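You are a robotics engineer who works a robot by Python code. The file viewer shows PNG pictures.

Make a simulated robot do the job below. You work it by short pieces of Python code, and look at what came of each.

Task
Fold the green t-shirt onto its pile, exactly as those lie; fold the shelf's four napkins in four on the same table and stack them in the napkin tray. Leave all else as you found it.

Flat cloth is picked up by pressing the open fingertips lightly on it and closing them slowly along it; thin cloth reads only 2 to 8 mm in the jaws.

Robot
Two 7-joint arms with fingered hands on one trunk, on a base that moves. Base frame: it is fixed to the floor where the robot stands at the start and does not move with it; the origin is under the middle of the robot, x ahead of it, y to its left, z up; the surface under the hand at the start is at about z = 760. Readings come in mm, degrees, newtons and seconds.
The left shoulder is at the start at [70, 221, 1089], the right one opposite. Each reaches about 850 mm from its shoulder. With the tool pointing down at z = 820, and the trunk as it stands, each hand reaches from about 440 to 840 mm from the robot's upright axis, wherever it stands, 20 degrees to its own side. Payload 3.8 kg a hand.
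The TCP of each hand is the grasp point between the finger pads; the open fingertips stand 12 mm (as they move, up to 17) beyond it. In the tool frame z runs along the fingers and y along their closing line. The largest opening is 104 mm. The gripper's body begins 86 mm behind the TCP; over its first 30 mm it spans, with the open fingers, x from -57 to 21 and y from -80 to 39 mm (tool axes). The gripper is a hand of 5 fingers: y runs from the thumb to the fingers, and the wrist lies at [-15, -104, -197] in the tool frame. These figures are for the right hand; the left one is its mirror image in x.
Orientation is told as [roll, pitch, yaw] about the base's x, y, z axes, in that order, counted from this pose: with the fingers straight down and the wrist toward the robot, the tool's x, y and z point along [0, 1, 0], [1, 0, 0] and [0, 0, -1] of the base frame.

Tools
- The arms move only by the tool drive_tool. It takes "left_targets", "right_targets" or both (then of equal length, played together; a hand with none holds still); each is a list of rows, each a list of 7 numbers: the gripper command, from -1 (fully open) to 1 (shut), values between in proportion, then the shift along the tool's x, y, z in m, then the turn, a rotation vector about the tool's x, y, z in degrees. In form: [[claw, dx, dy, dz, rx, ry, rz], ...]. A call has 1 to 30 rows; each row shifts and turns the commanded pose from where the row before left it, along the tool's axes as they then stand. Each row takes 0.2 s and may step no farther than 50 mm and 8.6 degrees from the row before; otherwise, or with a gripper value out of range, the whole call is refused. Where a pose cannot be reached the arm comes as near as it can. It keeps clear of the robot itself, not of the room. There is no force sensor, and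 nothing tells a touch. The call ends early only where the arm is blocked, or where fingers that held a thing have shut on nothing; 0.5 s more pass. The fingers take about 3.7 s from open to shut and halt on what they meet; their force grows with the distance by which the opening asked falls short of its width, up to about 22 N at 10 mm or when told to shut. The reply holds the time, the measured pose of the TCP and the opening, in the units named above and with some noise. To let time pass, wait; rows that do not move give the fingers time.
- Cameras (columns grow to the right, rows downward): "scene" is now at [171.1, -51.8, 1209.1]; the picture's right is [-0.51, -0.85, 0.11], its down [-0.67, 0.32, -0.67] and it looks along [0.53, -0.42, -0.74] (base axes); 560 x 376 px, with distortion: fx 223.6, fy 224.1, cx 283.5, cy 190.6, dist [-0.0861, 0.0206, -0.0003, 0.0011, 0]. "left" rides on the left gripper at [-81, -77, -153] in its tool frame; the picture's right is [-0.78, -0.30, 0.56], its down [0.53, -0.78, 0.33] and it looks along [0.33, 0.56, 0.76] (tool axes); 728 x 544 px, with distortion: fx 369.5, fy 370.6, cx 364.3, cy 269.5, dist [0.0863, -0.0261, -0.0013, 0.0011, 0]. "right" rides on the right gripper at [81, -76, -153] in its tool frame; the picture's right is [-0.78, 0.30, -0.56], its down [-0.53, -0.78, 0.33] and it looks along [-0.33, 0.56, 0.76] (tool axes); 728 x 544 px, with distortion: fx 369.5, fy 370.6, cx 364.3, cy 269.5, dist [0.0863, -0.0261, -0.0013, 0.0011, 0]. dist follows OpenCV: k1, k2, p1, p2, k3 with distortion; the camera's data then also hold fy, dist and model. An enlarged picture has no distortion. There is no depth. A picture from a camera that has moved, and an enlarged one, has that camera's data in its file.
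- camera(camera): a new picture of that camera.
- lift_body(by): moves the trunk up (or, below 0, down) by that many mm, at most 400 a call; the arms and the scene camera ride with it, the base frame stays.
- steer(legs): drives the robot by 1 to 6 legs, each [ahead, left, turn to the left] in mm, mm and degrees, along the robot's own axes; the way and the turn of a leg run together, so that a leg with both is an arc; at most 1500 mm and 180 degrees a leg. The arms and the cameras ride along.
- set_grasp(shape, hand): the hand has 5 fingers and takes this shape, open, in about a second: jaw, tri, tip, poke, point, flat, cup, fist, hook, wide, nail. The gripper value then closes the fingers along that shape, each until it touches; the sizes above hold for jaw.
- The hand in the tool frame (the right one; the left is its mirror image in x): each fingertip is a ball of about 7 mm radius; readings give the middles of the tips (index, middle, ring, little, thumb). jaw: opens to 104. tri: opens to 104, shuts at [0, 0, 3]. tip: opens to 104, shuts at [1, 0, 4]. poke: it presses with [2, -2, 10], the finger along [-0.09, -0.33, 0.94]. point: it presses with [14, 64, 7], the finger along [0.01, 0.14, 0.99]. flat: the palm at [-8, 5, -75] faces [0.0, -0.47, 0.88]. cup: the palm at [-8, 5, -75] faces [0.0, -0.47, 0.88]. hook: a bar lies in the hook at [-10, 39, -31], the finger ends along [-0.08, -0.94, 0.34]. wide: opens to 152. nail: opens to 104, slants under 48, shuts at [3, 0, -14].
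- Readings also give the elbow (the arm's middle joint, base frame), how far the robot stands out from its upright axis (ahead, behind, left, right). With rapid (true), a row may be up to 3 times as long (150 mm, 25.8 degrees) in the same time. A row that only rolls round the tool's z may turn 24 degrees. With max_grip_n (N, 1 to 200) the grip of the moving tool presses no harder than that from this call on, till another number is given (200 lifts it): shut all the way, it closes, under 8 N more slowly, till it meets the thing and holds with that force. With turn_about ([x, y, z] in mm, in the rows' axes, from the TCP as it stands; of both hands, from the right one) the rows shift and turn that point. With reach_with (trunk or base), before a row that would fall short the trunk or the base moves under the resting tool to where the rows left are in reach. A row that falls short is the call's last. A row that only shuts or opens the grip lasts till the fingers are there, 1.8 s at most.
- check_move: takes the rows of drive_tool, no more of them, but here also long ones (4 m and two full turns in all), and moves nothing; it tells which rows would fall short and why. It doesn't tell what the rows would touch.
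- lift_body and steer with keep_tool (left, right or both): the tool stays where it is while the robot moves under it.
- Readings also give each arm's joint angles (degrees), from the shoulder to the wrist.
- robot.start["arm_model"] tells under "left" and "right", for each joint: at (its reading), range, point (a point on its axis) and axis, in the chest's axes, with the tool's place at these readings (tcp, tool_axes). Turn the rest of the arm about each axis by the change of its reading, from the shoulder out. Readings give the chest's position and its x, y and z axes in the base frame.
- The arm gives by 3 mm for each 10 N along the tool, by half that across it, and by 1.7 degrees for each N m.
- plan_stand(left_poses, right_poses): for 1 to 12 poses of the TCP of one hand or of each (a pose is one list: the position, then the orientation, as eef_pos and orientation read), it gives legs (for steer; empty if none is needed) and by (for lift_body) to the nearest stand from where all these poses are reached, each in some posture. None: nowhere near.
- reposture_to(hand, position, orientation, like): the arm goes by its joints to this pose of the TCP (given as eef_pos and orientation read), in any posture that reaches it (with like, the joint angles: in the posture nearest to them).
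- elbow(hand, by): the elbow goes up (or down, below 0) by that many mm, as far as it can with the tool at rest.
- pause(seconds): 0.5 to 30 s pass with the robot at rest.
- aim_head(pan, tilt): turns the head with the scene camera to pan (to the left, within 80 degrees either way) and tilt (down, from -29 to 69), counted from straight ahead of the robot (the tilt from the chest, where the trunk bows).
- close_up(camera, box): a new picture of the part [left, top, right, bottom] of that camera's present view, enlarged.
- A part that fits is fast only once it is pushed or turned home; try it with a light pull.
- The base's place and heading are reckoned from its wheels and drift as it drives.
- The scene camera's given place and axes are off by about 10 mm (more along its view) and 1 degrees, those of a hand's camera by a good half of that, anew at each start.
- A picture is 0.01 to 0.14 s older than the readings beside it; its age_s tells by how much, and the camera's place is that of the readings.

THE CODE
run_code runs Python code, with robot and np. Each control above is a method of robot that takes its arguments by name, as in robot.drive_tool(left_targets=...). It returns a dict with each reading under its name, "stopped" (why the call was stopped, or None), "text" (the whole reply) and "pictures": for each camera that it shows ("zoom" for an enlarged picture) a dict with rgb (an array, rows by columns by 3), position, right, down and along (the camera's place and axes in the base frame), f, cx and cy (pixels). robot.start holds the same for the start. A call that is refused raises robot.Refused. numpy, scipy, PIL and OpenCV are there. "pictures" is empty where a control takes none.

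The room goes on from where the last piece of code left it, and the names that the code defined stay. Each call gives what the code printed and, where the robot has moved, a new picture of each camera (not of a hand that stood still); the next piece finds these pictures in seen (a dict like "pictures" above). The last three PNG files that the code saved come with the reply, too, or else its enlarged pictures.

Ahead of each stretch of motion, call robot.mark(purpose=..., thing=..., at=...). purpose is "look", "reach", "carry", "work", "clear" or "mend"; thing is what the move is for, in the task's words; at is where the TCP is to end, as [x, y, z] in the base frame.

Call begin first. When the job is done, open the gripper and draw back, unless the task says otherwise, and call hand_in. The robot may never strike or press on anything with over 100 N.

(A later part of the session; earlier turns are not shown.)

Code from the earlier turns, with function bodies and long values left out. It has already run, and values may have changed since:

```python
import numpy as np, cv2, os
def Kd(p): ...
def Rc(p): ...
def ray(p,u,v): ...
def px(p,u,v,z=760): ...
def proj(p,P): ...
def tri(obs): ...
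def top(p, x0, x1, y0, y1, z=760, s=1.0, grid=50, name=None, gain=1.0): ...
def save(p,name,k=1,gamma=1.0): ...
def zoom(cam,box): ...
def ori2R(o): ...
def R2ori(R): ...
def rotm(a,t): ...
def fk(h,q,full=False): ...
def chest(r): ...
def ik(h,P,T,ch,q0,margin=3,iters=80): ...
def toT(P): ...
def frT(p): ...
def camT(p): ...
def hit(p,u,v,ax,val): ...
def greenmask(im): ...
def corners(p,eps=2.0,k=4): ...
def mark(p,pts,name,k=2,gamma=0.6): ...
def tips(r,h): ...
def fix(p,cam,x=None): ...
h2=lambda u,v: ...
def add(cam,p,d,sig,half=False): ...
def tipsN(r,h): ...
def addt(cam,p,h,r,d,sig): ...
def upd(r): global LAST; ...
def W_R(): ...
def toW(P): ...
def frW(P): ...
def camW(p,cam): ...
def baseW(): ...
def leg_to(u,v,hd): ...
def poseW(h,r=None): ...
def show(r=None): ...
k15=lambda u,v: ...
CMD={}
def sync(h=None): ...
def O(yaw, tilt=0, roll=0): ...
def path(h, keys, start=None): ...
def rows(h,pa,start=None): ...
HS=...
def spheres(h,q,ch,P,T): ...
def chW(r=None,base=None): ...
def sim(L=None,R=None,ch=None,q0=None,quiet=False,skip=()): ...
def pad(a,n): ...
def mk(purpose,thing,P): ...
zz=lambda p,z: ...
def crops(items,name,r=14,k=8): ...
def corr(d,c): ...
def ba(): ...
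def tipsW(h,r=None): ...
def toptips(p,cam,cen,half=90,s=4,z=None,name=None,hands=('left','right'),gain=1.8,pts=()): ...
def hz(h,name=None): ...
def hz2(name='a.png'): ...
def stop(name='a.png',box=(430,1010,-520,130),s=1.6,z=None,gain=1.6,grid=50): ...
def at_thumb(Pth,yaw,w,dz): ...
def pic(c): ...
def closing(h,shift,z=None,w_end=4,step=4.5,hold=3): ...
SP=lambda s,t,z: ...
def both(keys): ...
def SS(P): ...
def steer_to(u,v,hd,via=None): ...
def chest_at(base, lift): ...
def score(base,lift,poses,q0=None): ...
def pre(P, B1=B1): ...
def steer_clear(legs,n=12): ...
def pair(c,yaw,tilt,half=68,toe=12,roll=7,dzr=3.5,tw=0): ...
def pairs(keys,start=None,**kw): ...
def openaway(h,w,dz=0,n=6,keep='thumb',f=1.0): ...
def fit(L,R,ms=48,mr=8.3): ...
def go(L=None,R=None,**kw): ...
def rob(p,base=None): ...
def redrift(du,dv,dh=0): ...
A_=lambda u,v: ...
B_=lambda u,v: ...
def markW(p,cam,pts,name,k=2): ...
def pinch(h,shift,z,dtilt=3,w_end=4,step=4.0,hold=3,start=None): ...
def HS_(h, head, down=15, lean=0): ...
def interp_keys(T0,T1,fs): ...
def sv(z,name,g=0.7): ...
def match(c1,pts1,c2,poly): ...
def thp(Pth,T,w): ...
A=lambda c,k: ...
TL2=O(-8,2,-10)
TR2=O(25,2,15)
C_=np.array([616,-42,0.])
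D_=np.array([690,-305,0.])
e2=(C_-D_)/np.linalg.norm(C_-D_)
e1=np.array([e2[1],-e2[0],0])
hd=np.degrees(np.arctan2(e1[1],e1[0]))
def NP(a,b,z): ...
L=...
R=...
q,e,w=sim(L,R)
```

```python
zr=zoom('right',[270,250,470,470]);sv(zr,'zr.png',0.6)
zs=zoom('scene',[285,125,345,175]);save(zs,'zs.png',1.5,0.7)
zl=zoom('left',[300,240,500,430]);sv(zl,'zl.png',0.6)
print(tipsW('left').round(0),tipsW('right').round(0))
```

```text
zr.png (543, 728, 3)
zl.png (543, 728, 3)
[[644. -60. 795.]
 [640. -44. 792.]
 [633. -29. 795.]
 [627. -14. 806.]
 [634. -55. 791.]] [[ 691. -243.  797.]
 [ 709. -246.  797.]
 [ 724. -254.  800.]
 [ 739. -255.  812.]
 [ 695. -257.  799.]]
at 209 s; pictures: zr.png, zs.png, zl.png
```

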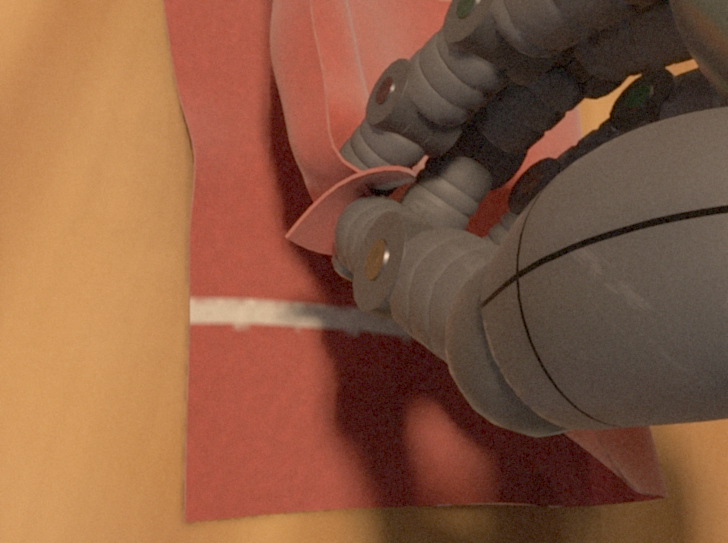

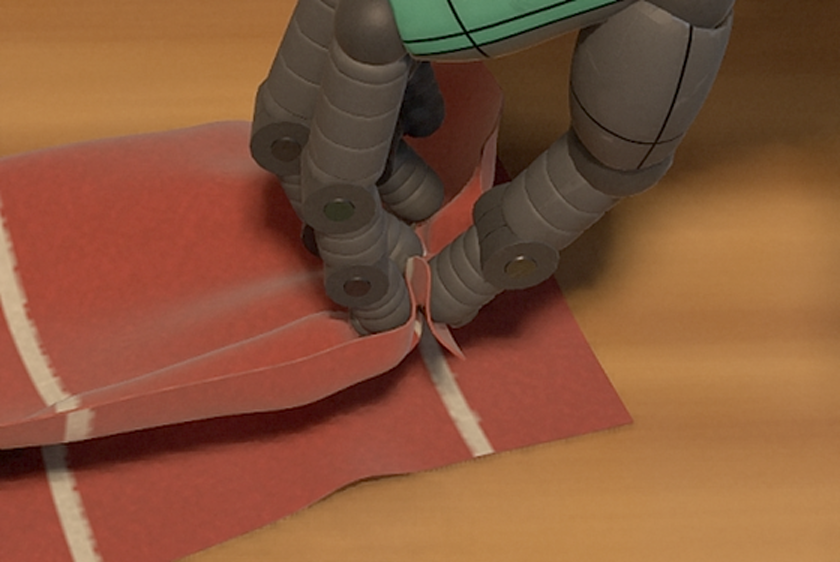

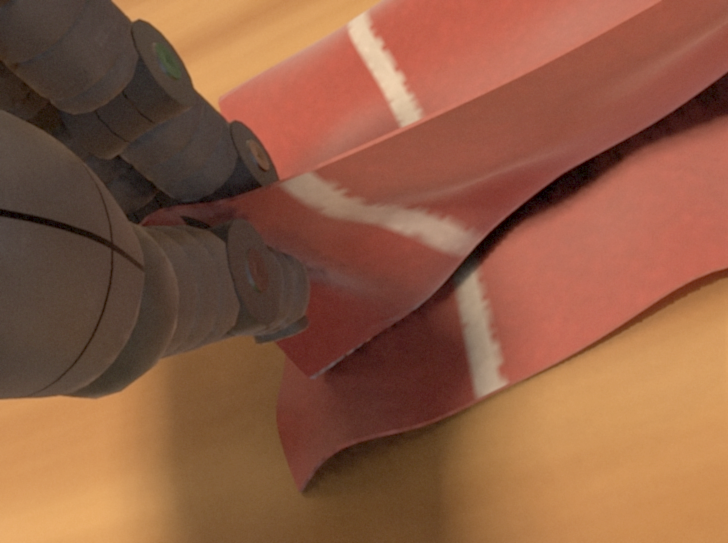

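```python
L=path('left',[(2,NP(23,20,786),O(11,29,-3),None),(2,NP(23,21,776),O(12,32,-2),None)])
R=path('right',[(2,NP(20,228,788),O(86,3,-6),None),(2,NP(19,230,776.5),O(90,2,-12),None)])
q,e,w=sim(L,R)
mk('work','red napkin',R[-1][0])
r=go(L,R)
c=stop('a.png',box=(540,900,-380,60),s=2.4)
zr=zoom('right',[270,250,470,470]);sv(zr,'zr.png',0.6)
zl=zoom('left',[300,240,500,430]);sv(zl,'zl.png',0.6)
```

```text
ik {'left': (np.float64(0.0), 3), 'right': (np.float64(0.3), 1)} near {('left', 'table'): (19, 3, 'hand4')} {'left': [37, 36, -67, 119, -30, -82, 84], 'right': [76, 45, -78, 86, 102, -52, -66]}
left at [642.9 -55.7 775.5] off [-1.   0.3 -0.5] 0.3 w 0.0
right at [ 695.8 -259.2  776. ] off [-0.8 -1.  -0.5] 0.2 w 5.6
zr.png (543, 728, 3)
zl.png (543, 728, 3)
at 211 s; pictures: scene, right, left, a.png, zr.png, zl.png
```

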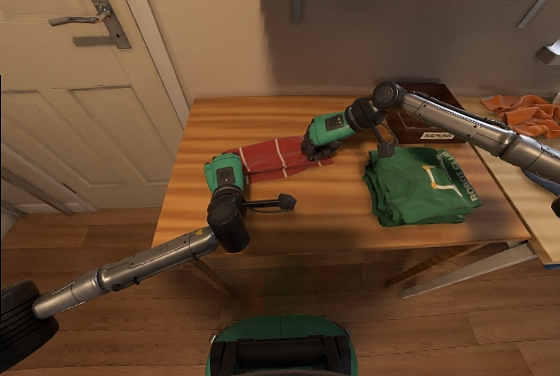

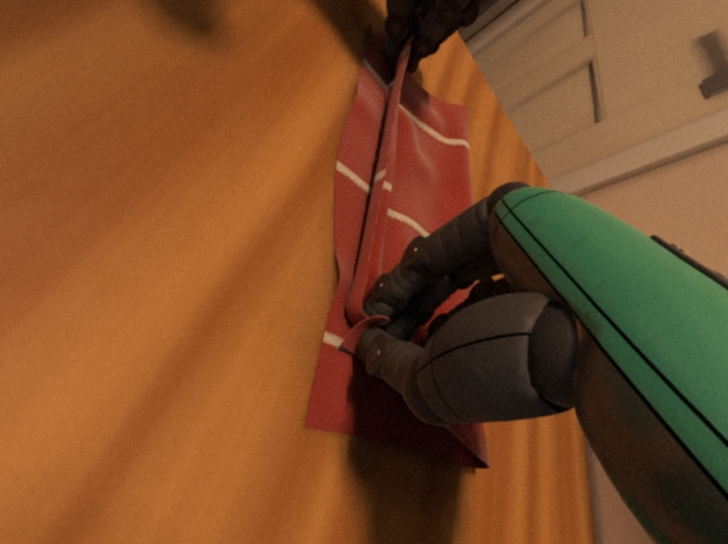

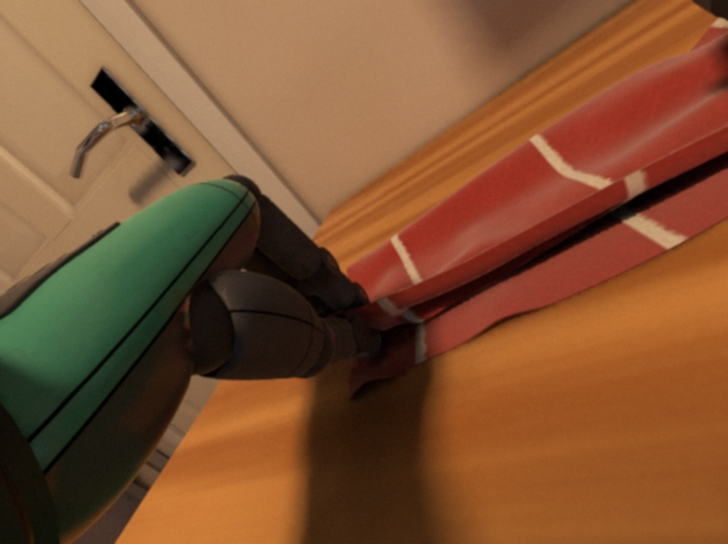

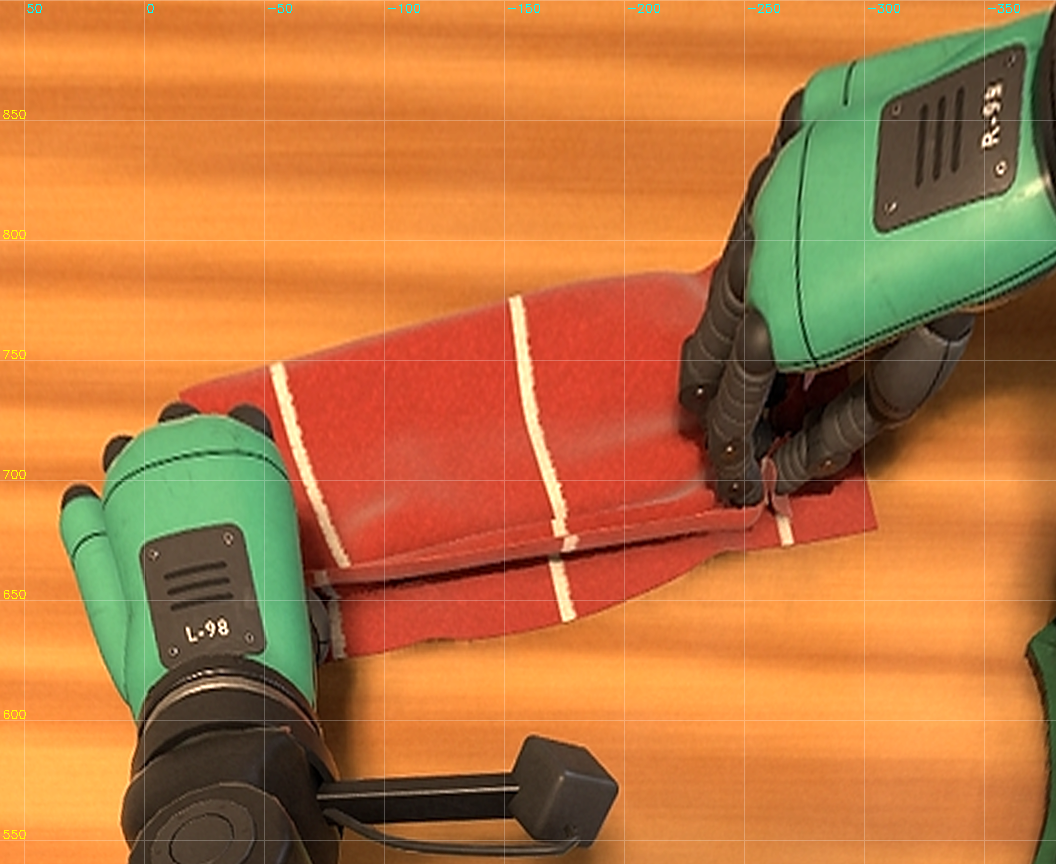

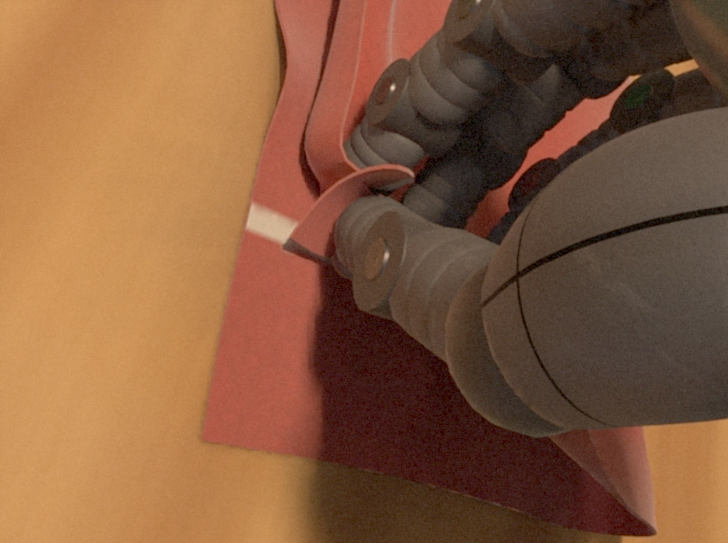

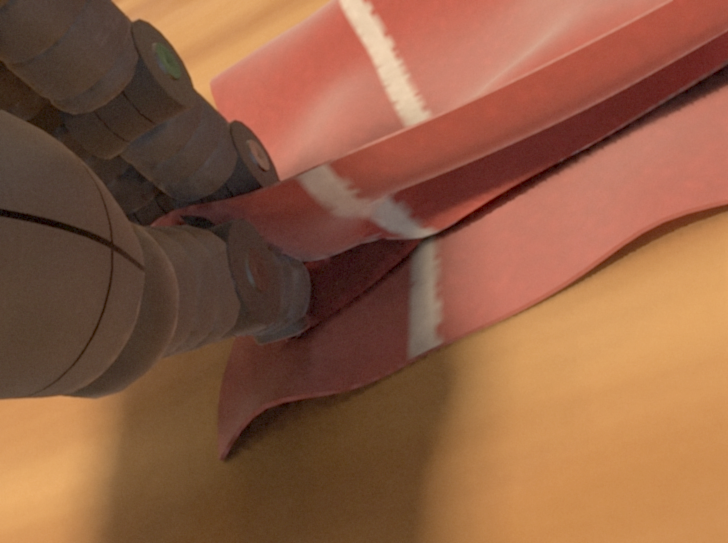

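```python
L=path('left',[(2,NP(58,20,812),O(9,26,-4),None),(2,NP(115,19,848),O(6,18,-7),None),(2,NP(172,18,846),O(4,14,-8),None),
  (2,NP(128,19,858),O(6,18,-7),None),(2,NP(84,20,840),O(8,24,-5),None),(2,NP(50,20,806),O(10,30,-3),None),(2,NP(25,20,777),O(12,32,-2),None)])
R=path('right',[(2,NP(54,225,812),O(80,6,-4),None),(2,NP(108,222,842),O(66,11,4),None),(2,NP(168,220,838),O(56,13,8),None),
  (2,NP(122,222,846),O(64,12,5),None),(2,NP(74,224,838),O(74,8,0),None),(2,NP(39,226,806),O(84,4,-6),None),(2,NP(14,227,776.5),O(90,2,-12),None)])
print([round(np.linalg.norm(a[0]-b[0])) for a,b in zip(L,R)])
q,e,w=sim(L,R)
```

```text
[207, 205, 204, 203, 203, 202, 203, 203, 204, 204, 205, 206, 207, 207]
ik {'left': (np.float64(0.1), 2), 'right': (np.float64(0.2), 4)} near {('left', 'table'): (20, 13, 'hand4'), ('right', 'shelf'): (19, 8, 'wrist'), ('right', 'lip'): (19, 8, 'wrist')} {'left': [37, 37, -67, 119, -30, -82, 84], 'right': [75, 46, -77, 88, 101, -52, -65]}
at 211 s; pictures: none, as the robot has not moved
```

```python
mk('mend','red napkin',R[-1][0])
r=go(L,R)
c=stop('a.png',box=(540,900,-380,60),s=2.4)
zr=zoom('right',[270,250,470,470]);sv(zr,'zr.png',0.6)
zl=zoom('left',[300,240,500,430]);sv(zl,'zl.png',0.6)
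```

```text
left at [643.6 -54.8 775.2] off [-1.9 -0.4 -1.8] 0.3 w 0.0
right at [ 690.1 -257.1  775.9] off [-0.9 -0.3 -0.6] 0.4 w 5.6
zr.png (543, 728, 3)
zl.png (543, 728, 3)
at 214 s; pictures: scene, right, a.png, zr.png, zl.png
```

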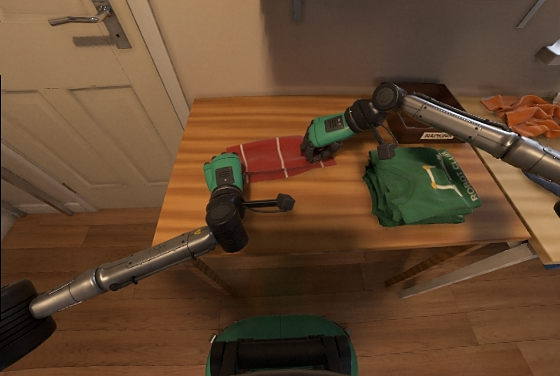

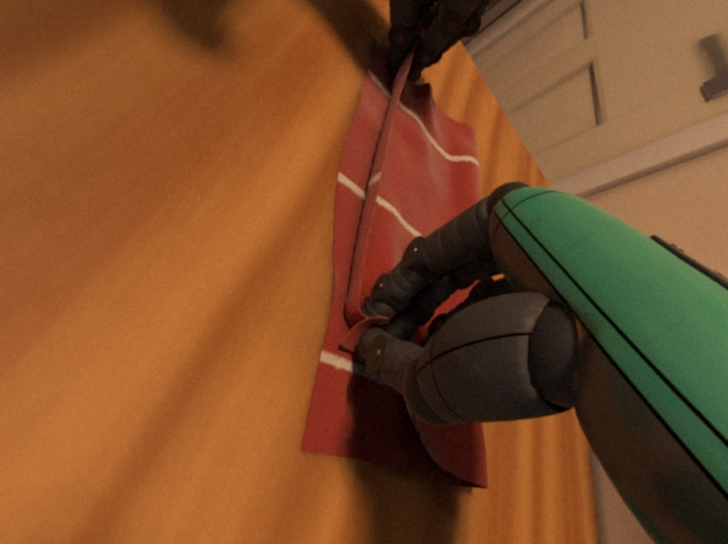

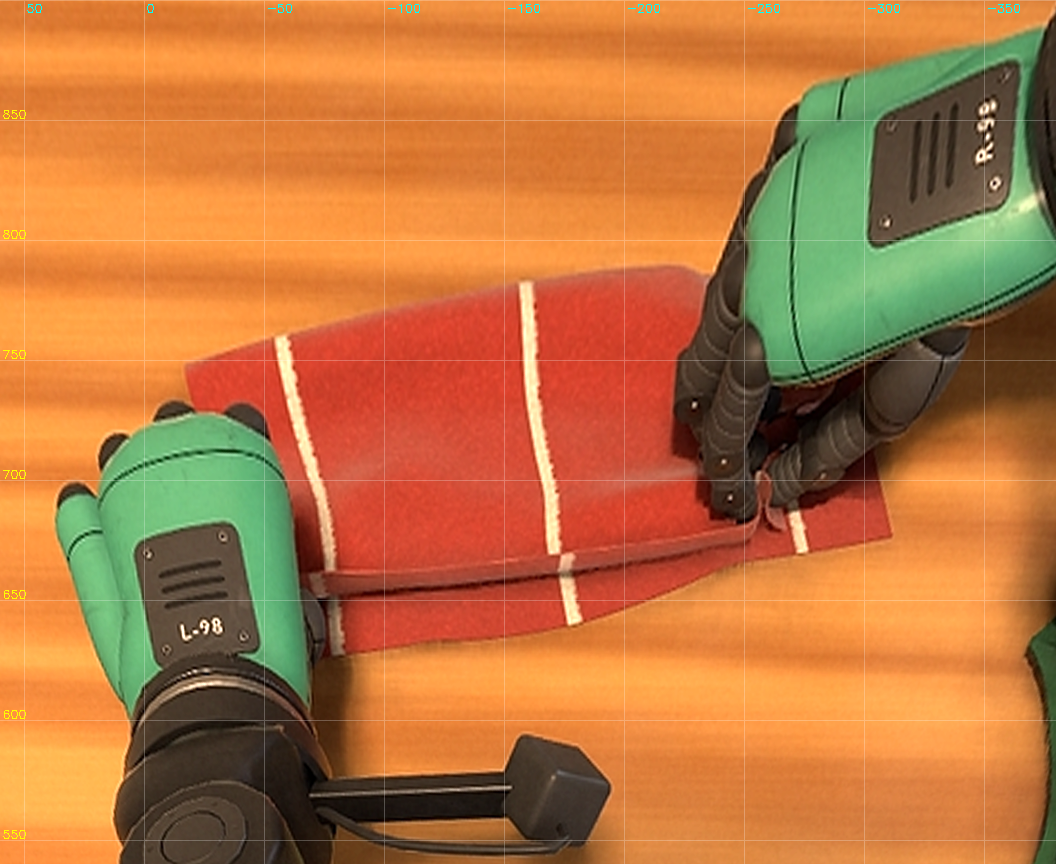

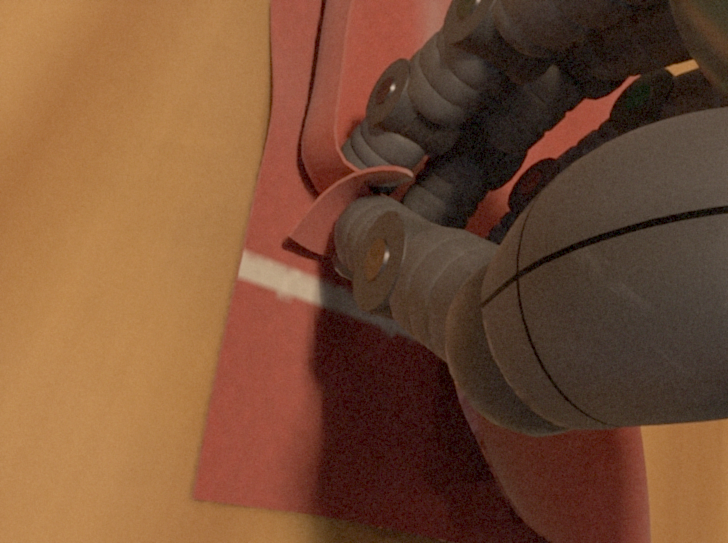

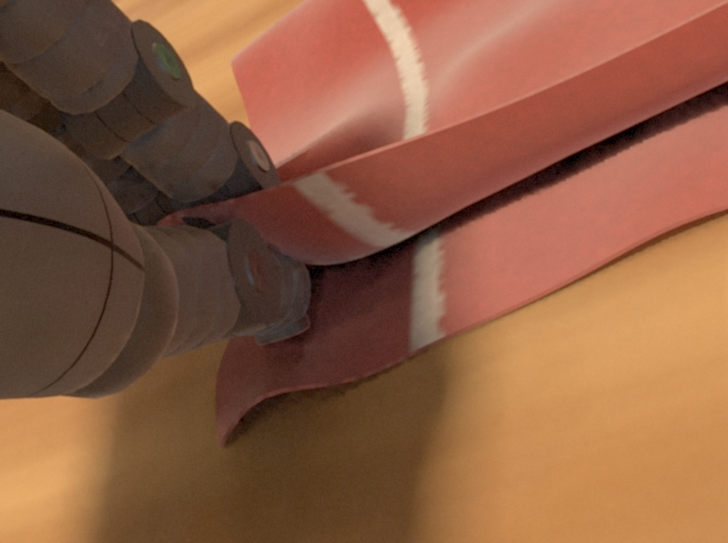

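```python
PLc=CMD['left'][0];PRc=CMD['right'][0]
L=path('left',[(2,NP(20,24,776),O(12,30,-2),None),(3,NP(12,24,779),O(13,16,-2),20),(3,NP(-22,22,779),O(14,8,0),26),(3,NP(-45,10,815),O(14,8,0),30)])
P1=NP(11,231,773.5);T1=O(95,0,-4);y=T1[:,1]*[1,1,0]
R=path('right',[(2,P1,T1,None),(2,P1-y*2,T1,10),(5,P1-y*22+[0,0,0.3],T1,50),(2,P1-y*22+[0,0,30],T1,50)])
q,e,w=sim(L,R)
mk('clear','red napkin',R[-1][0])
r=go(L,R)
c=stop('a.png',box=(540,900,-380,60),s=2.4)
zr=zoom('right',[230,250,490,530]);sv(zr,'zr.png',0.6)
```

```text
ik {'left': (np.float64(0.1), 8), 'right': (np.float64(0.1), 9)} near {('left', 'table'): (20, 0, 'hand4'), ('right', 'pile'): (26, 8, 'hand5')} {'left': [40, 32, -57, 131, -1, -104, 72], 'right': [80, 43, -76, 79, 108, -67, -70]}
left at [574.1 -63.1 813.7] off [-1.3  0.8 -1.3] 0.3 w 31.4
right at [ 690.2 -284.1  802.6] off [-0.8 -0.8 -0.9] 0.2 w 51.2
zr.png (543, 728, 3)
at 217 s; pictures: scene, right, left, a.png, zr.png
```

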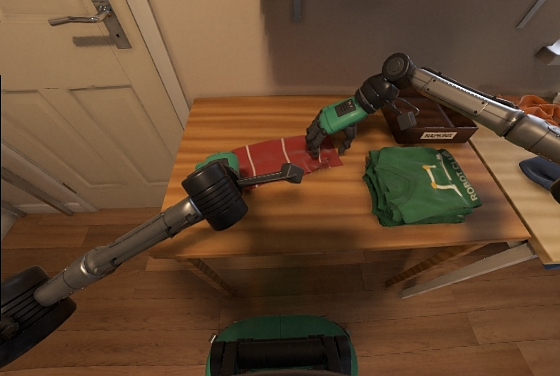

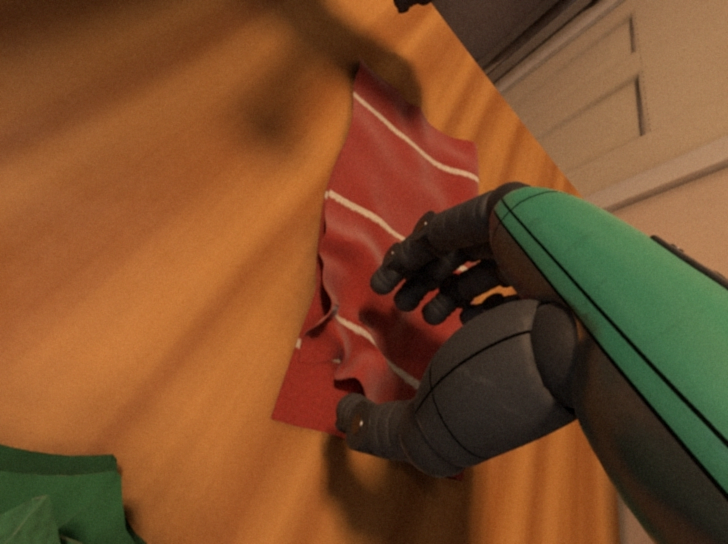

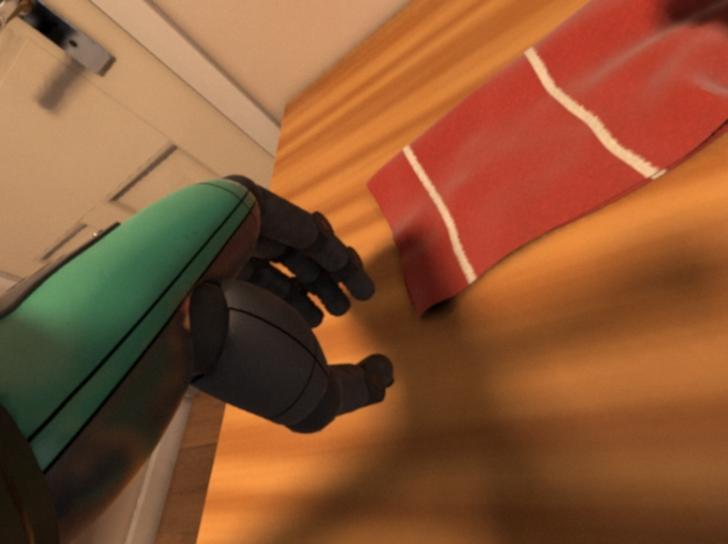

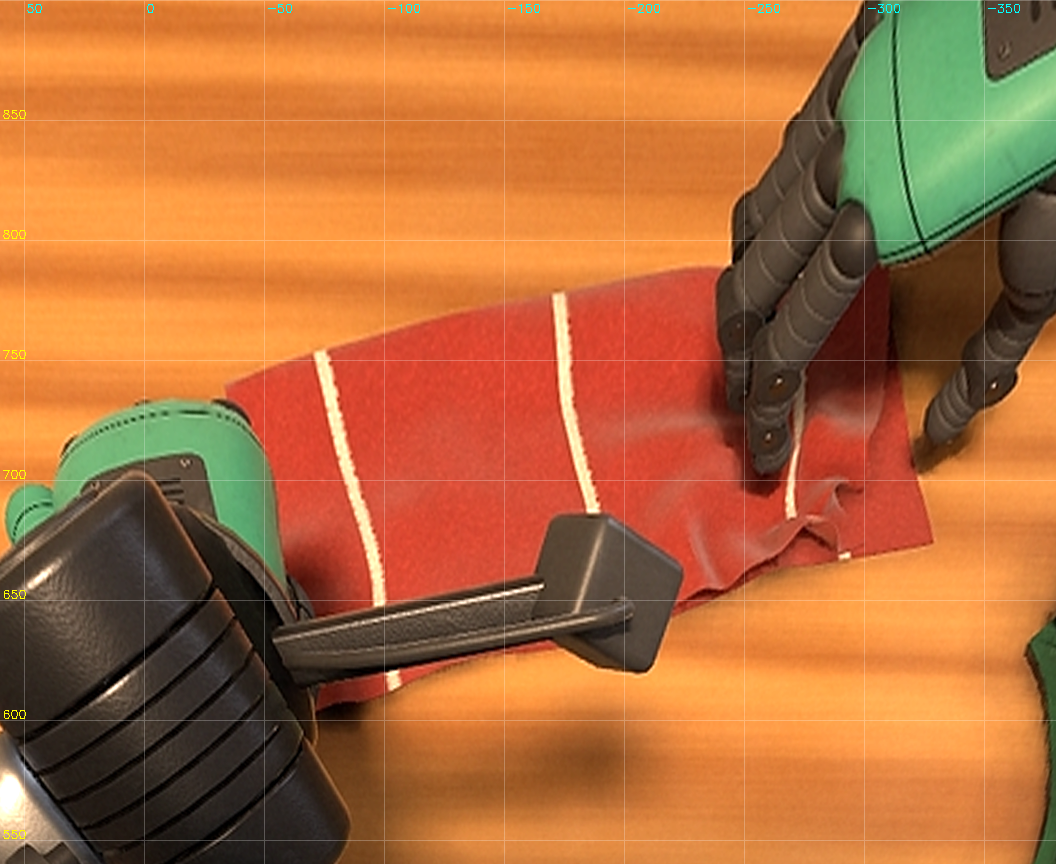

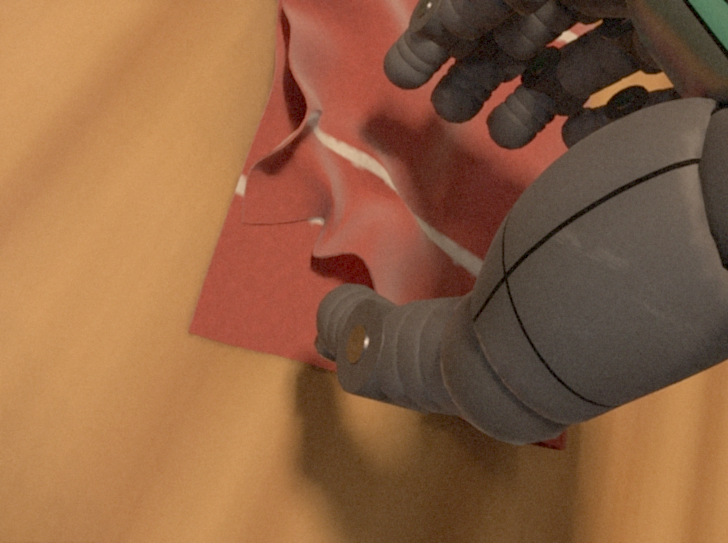

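```python
zs=zoom('scene',[290,125,360,180]);save(zs,'zs.png',1.8,0.7)
zr=zoom('right',[255,270,415,440]);sv(zr,'zr.png',0.6)
pr=pic('right');toptips(pr,'right',(700,-280),half=80,s=5,z=763,name='b.png',hands=())
cs=camW(zs,'scene');cr=camW(zr,'right')
```

```text
zr.png (543, 728, 3)
at 217 s; pictures: zs.png, zr.png, b.png
```

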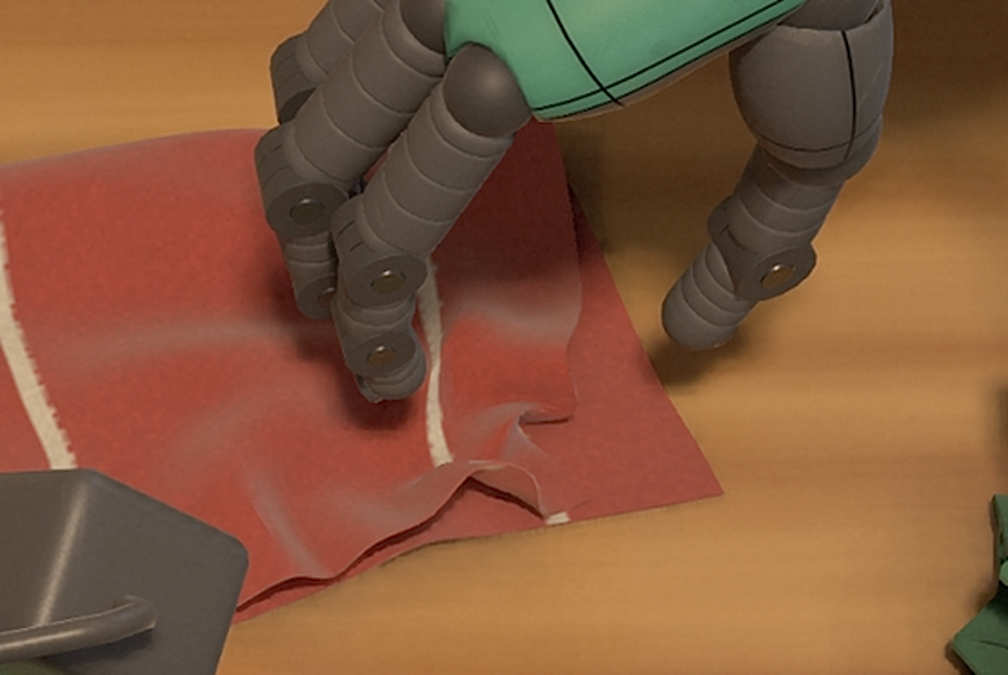

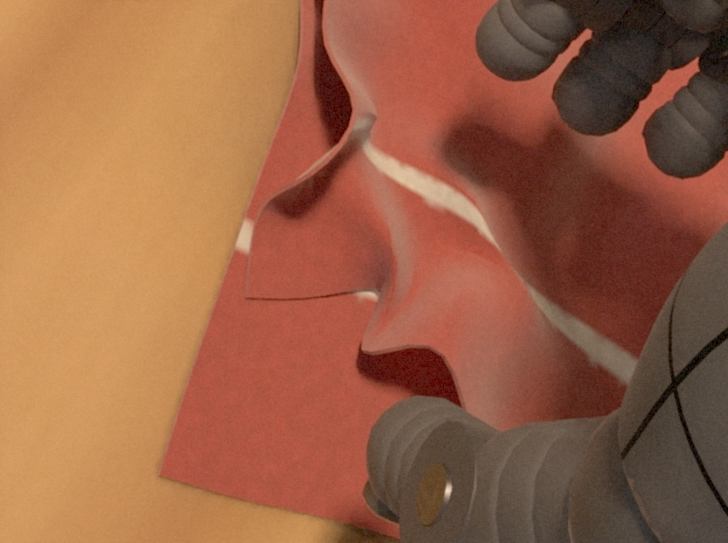

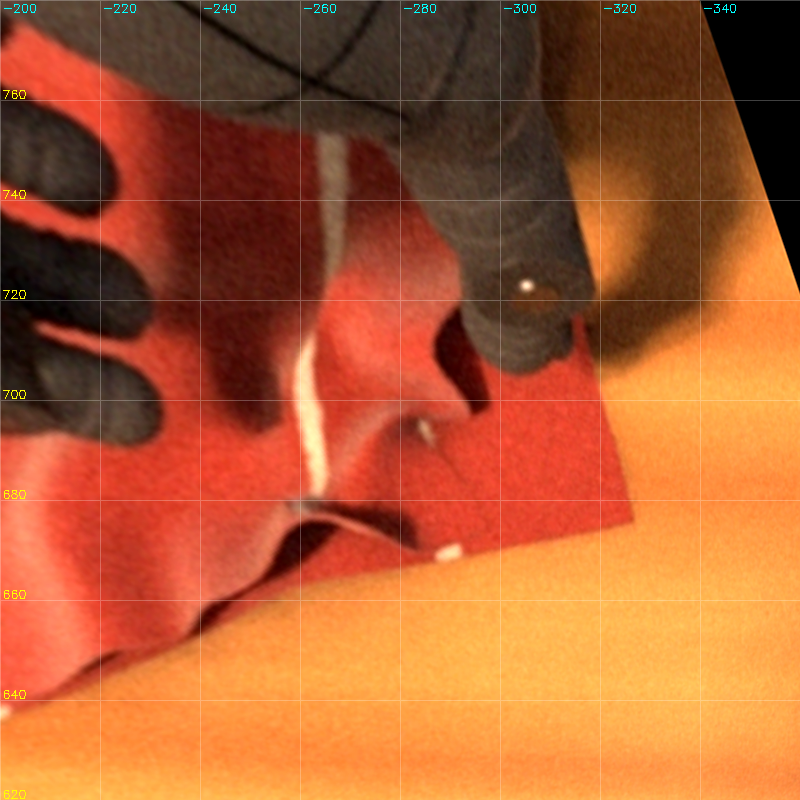

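```python
pl=pic('left');cl=camW(pl,'left')
im=top(cl,580,820,-340,0,z=762,s=3,grid=20,gain=1.7,name='b.png')
for n,p in dict(s2f=(528,49),s2n=(657,178),Lf=(366,184),Ln=(419,316),s1f=(406,147),s1n=(472,283)).items(): print(n,px(cl,*p,z=762).round(0))
S2n=np.array([638,-199,0.]);S2f=np.array([774,-173,0.]);f1=(S2f-S2n)/np.linalg.norm(S2f-S2n);f2=np.array([-f1[1],f1[0],0]);hs=np.degrees(np.arctan2(f1[1],f1[0]));print(hs)
PN=S2n+f1*19;PF=S2f-f1*20
TN=O(hs+85);TF=O(hs-85)
L=path('left',[(5,[660,-90,830],O(-25,5),34),(5,zz(PF+f2*15,800),O(hs-78),34),(3,zz(PF,776),TF,34)])
R=path('right',[(5,[672,-250,803],None,40),(5,zz(PN-f2*8,795),TN,34),(3,zz(PN,779),TN,34)])
q,e,w=sim(L,R);print(w['arms'])
go(L,R,check=True)
```

```text
s2f [ 783. -175.  762.]
s2n [ 634. -199.  762.]
Lf [739. -30. 762.]
Ln [599. -69. 762.]
s1f [756. -71. 762.]
s1n [ 610. -105.  762.]
10.823011226207099
ik {'left': (np.float64(0.1), 6), 'right': (np.float64(0.1), 8)} near {'arms': (6, 7, 'hand2', 'hand3')} {'left': [71, 9, -56, 54, 74, -65, -44], 'right': [79, 35, -80, 82, 104, -63, -59]}
(6, 7, 'hand2', 'hand3')
every row is in reach
left fingertips at the last pose, as now bent (base frame): [[654.0, -423.0, 769.0], [671.0, -423.0, 769.0], [688.0, -424.0, 773.0], [703.0, -426.0, 785.0], [662.0, -379.0, 771.0]]
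right fingertips at the last pose, as now bent (base frame): [[563.0, -357.0, 775.0], [579.0, -361.0, 775.0], [596.0, -365.0, 778.0], [611.0, -365.0, 790.0], [555.0, -423.0, 776.0]]
at 217 s; pictures: scene, b.png
```

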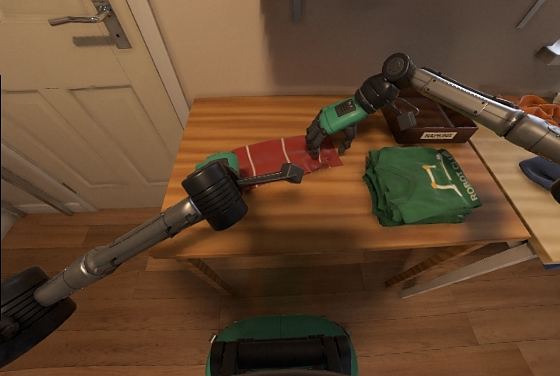

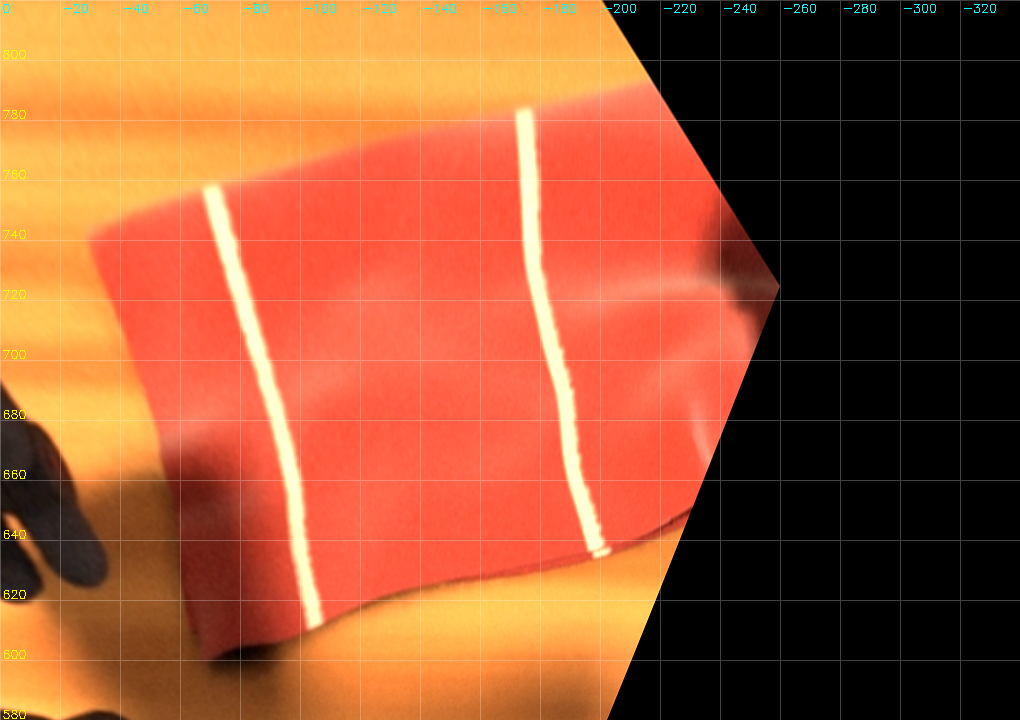

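```python
PN=S2n+f1*22;PF=S2f-f1*18
TN=O(hs+91);TF=O(hs-87)
L=path('left',[(5,[680,-80,830],O(-30,5),34),(5,zz(PF+f2*25+f1*4,800),O(hs-82),34),(3,zz(PF,777),TF,34)])
R=path('right',[(5,[665,-262,803],None,40),(5,zz(PN-f2*18-f1*3,797),TN,34),(3,zz(PN,780),TN,34)])
q,e,w=sim(L,R);print(w['arms'])
print(sim(L[-1:],R[-1:],q0=q,quiet=True)[2]['arms'],HS)
```

```text
ik {'left': (np.float64(0.1), 3), 'right': (np.float64(0.3), 8)} near {('right', 'pile'): (33, 0, 'hand4'), 'arms': (14, 12, 'hand5', 'hand3')} {'left': [72, 8, -56, 52, 76, -66, -47], 'right': [79, 33, -80, 77, 106, -67, -67]}
(14, 12, 'hand5', 'hand3')
(14, 0, 'hand5', 'hand3') [([0, 45, -60], 22), ([-35, 45, -60], 22), ([0, 30, -100], 28), ([-35, 30, -100], 28), ([0, -45, -50], 16), ([0, -45, -85], 24), ([-15, -15, -115], 36), ([-15, -50, -135], 42), ([-15, -75, -160], 44), ([81, -76, -153], 14), ([86, -86, -166], 24), ([40, -80, -160], 14)]
at 217 s; pictures: none, as the robot has not moved
```

```python
mk('reach','red napkin',R[-1][0])
r=go(L,R)
pl=pic('left');pr=pic('right')
toptips(pl,'left',(730,-180),half=80,s=4,z=763,name='b.png');toptips(pr,'right',(680,-195),half=80,s=4,z=763,name='c.png')
zs=zoom('scene',[235,100,345,200]);save(zs,'zs.png',1.6,0.7)
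```

```text
left at [ 754.9 -175.8  774.7] off [-1.4  0.6 -2.3] 0.4 w 35.6
right at [ 659.3 -195.6  779.2] off [-0.3 -0.7 -0.8] 0.3 w 34.2
at 221 s; pictures: scene, right, left, b.png, c.png, zs.png
```

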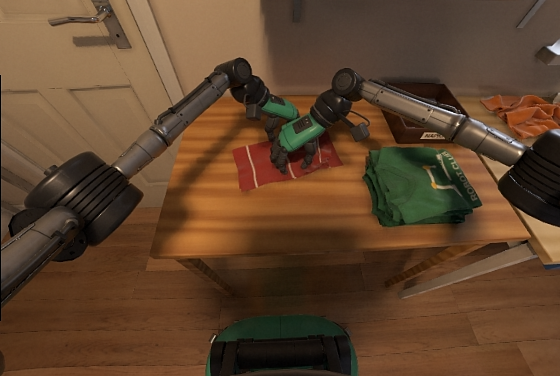

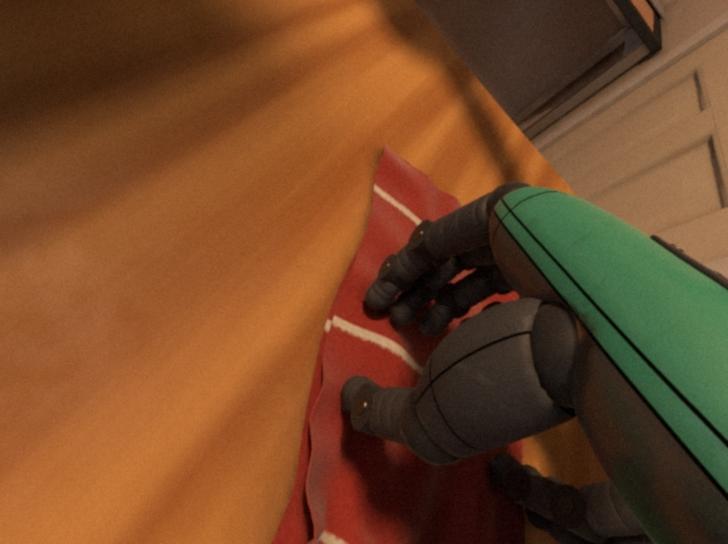

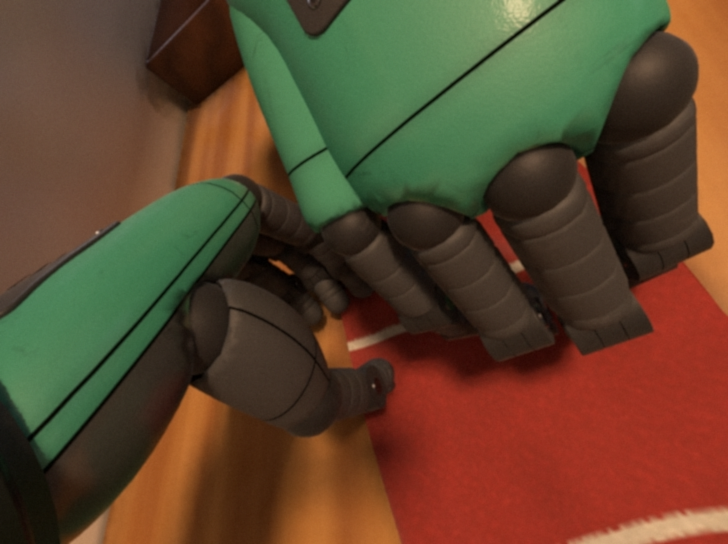

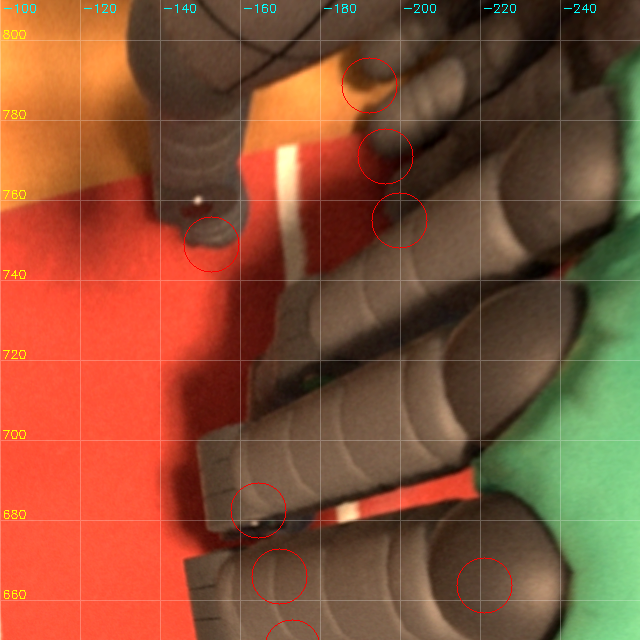

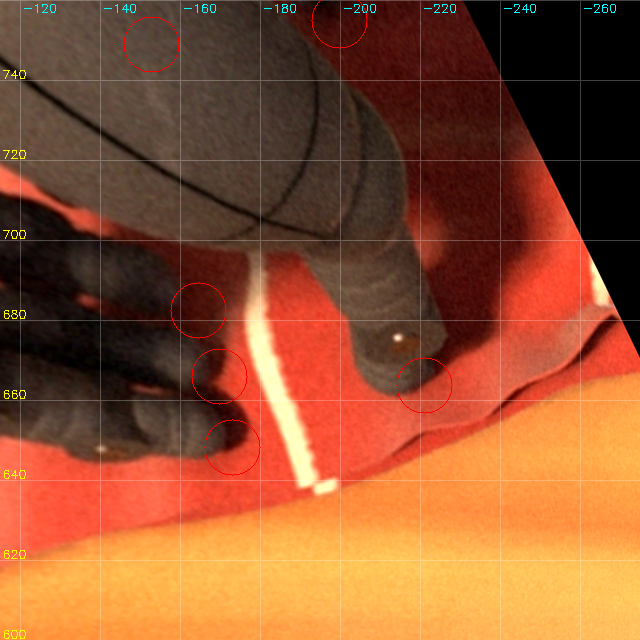

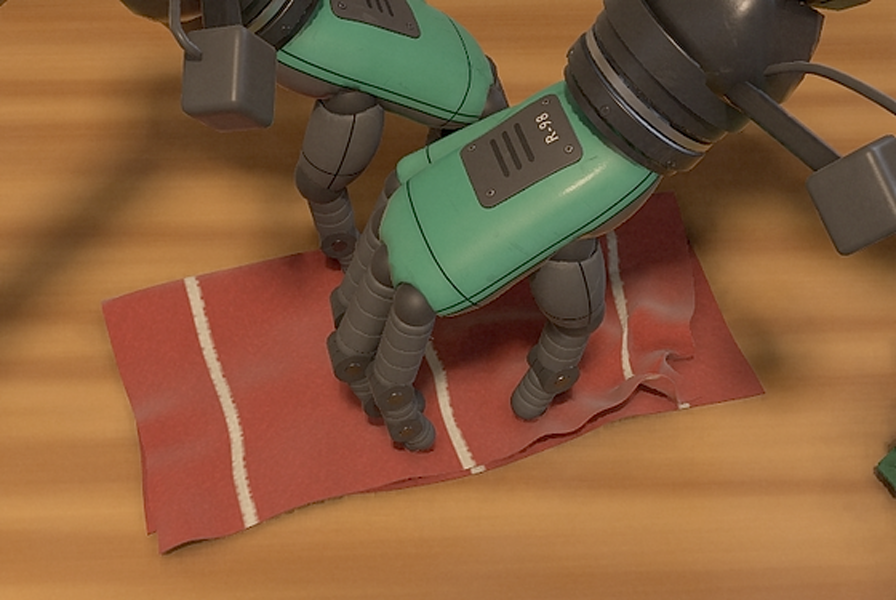

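```python
PN2=PN+f2*9;PF2=PF+f2*2+f1*0
L=path('left',[(1,zz(PF2,775),None,None),(2,zz(PF2,769.5),None,None)]);R=path('right',[(1,zz(PN2,778),None,None),(2,zz(PN2,772),None,None)])
L+=pinch('left',-4,769.5,dtilt=2,start=L[-1]);R+=pinch('right',-4,772,dtilt=2,start=R[-1])
L+=path('left',[(3,L[-1][0]+[0,0,30],None,None)],start=L[-1]);R+=path('right',[(3,R[-1][0]+[0,0,30],None,None)],start=R[-1])
mk('work','red napkin',R[-1][0])
r=go(L,R,max_grip_n=12)
zs=zoom('scene',[235,100,345,200]);save(zs,'zs.png',1.6,0.7)
zr=zoom('right',[260,230,460,430]);sv(zr,'zr.png',0.6)
zl=zoom('left',[280,230,480,430]);sv(zl,'zl.png',0.6)
```

```text
left at [ 754.1 -169.7  797.1] off [-0.9  0.8 -2.4] 0.3 w 8.6
right at [ 657.7 -190.5  801.5] off [-1.  -0.6 -0.5] 0.2 w 8.0
zr.png (543, 728, 3)
zl.png (543, 728, 3)
at 226 s; pictures: scene, right, left, zs.png, zr.png, zl.png
```

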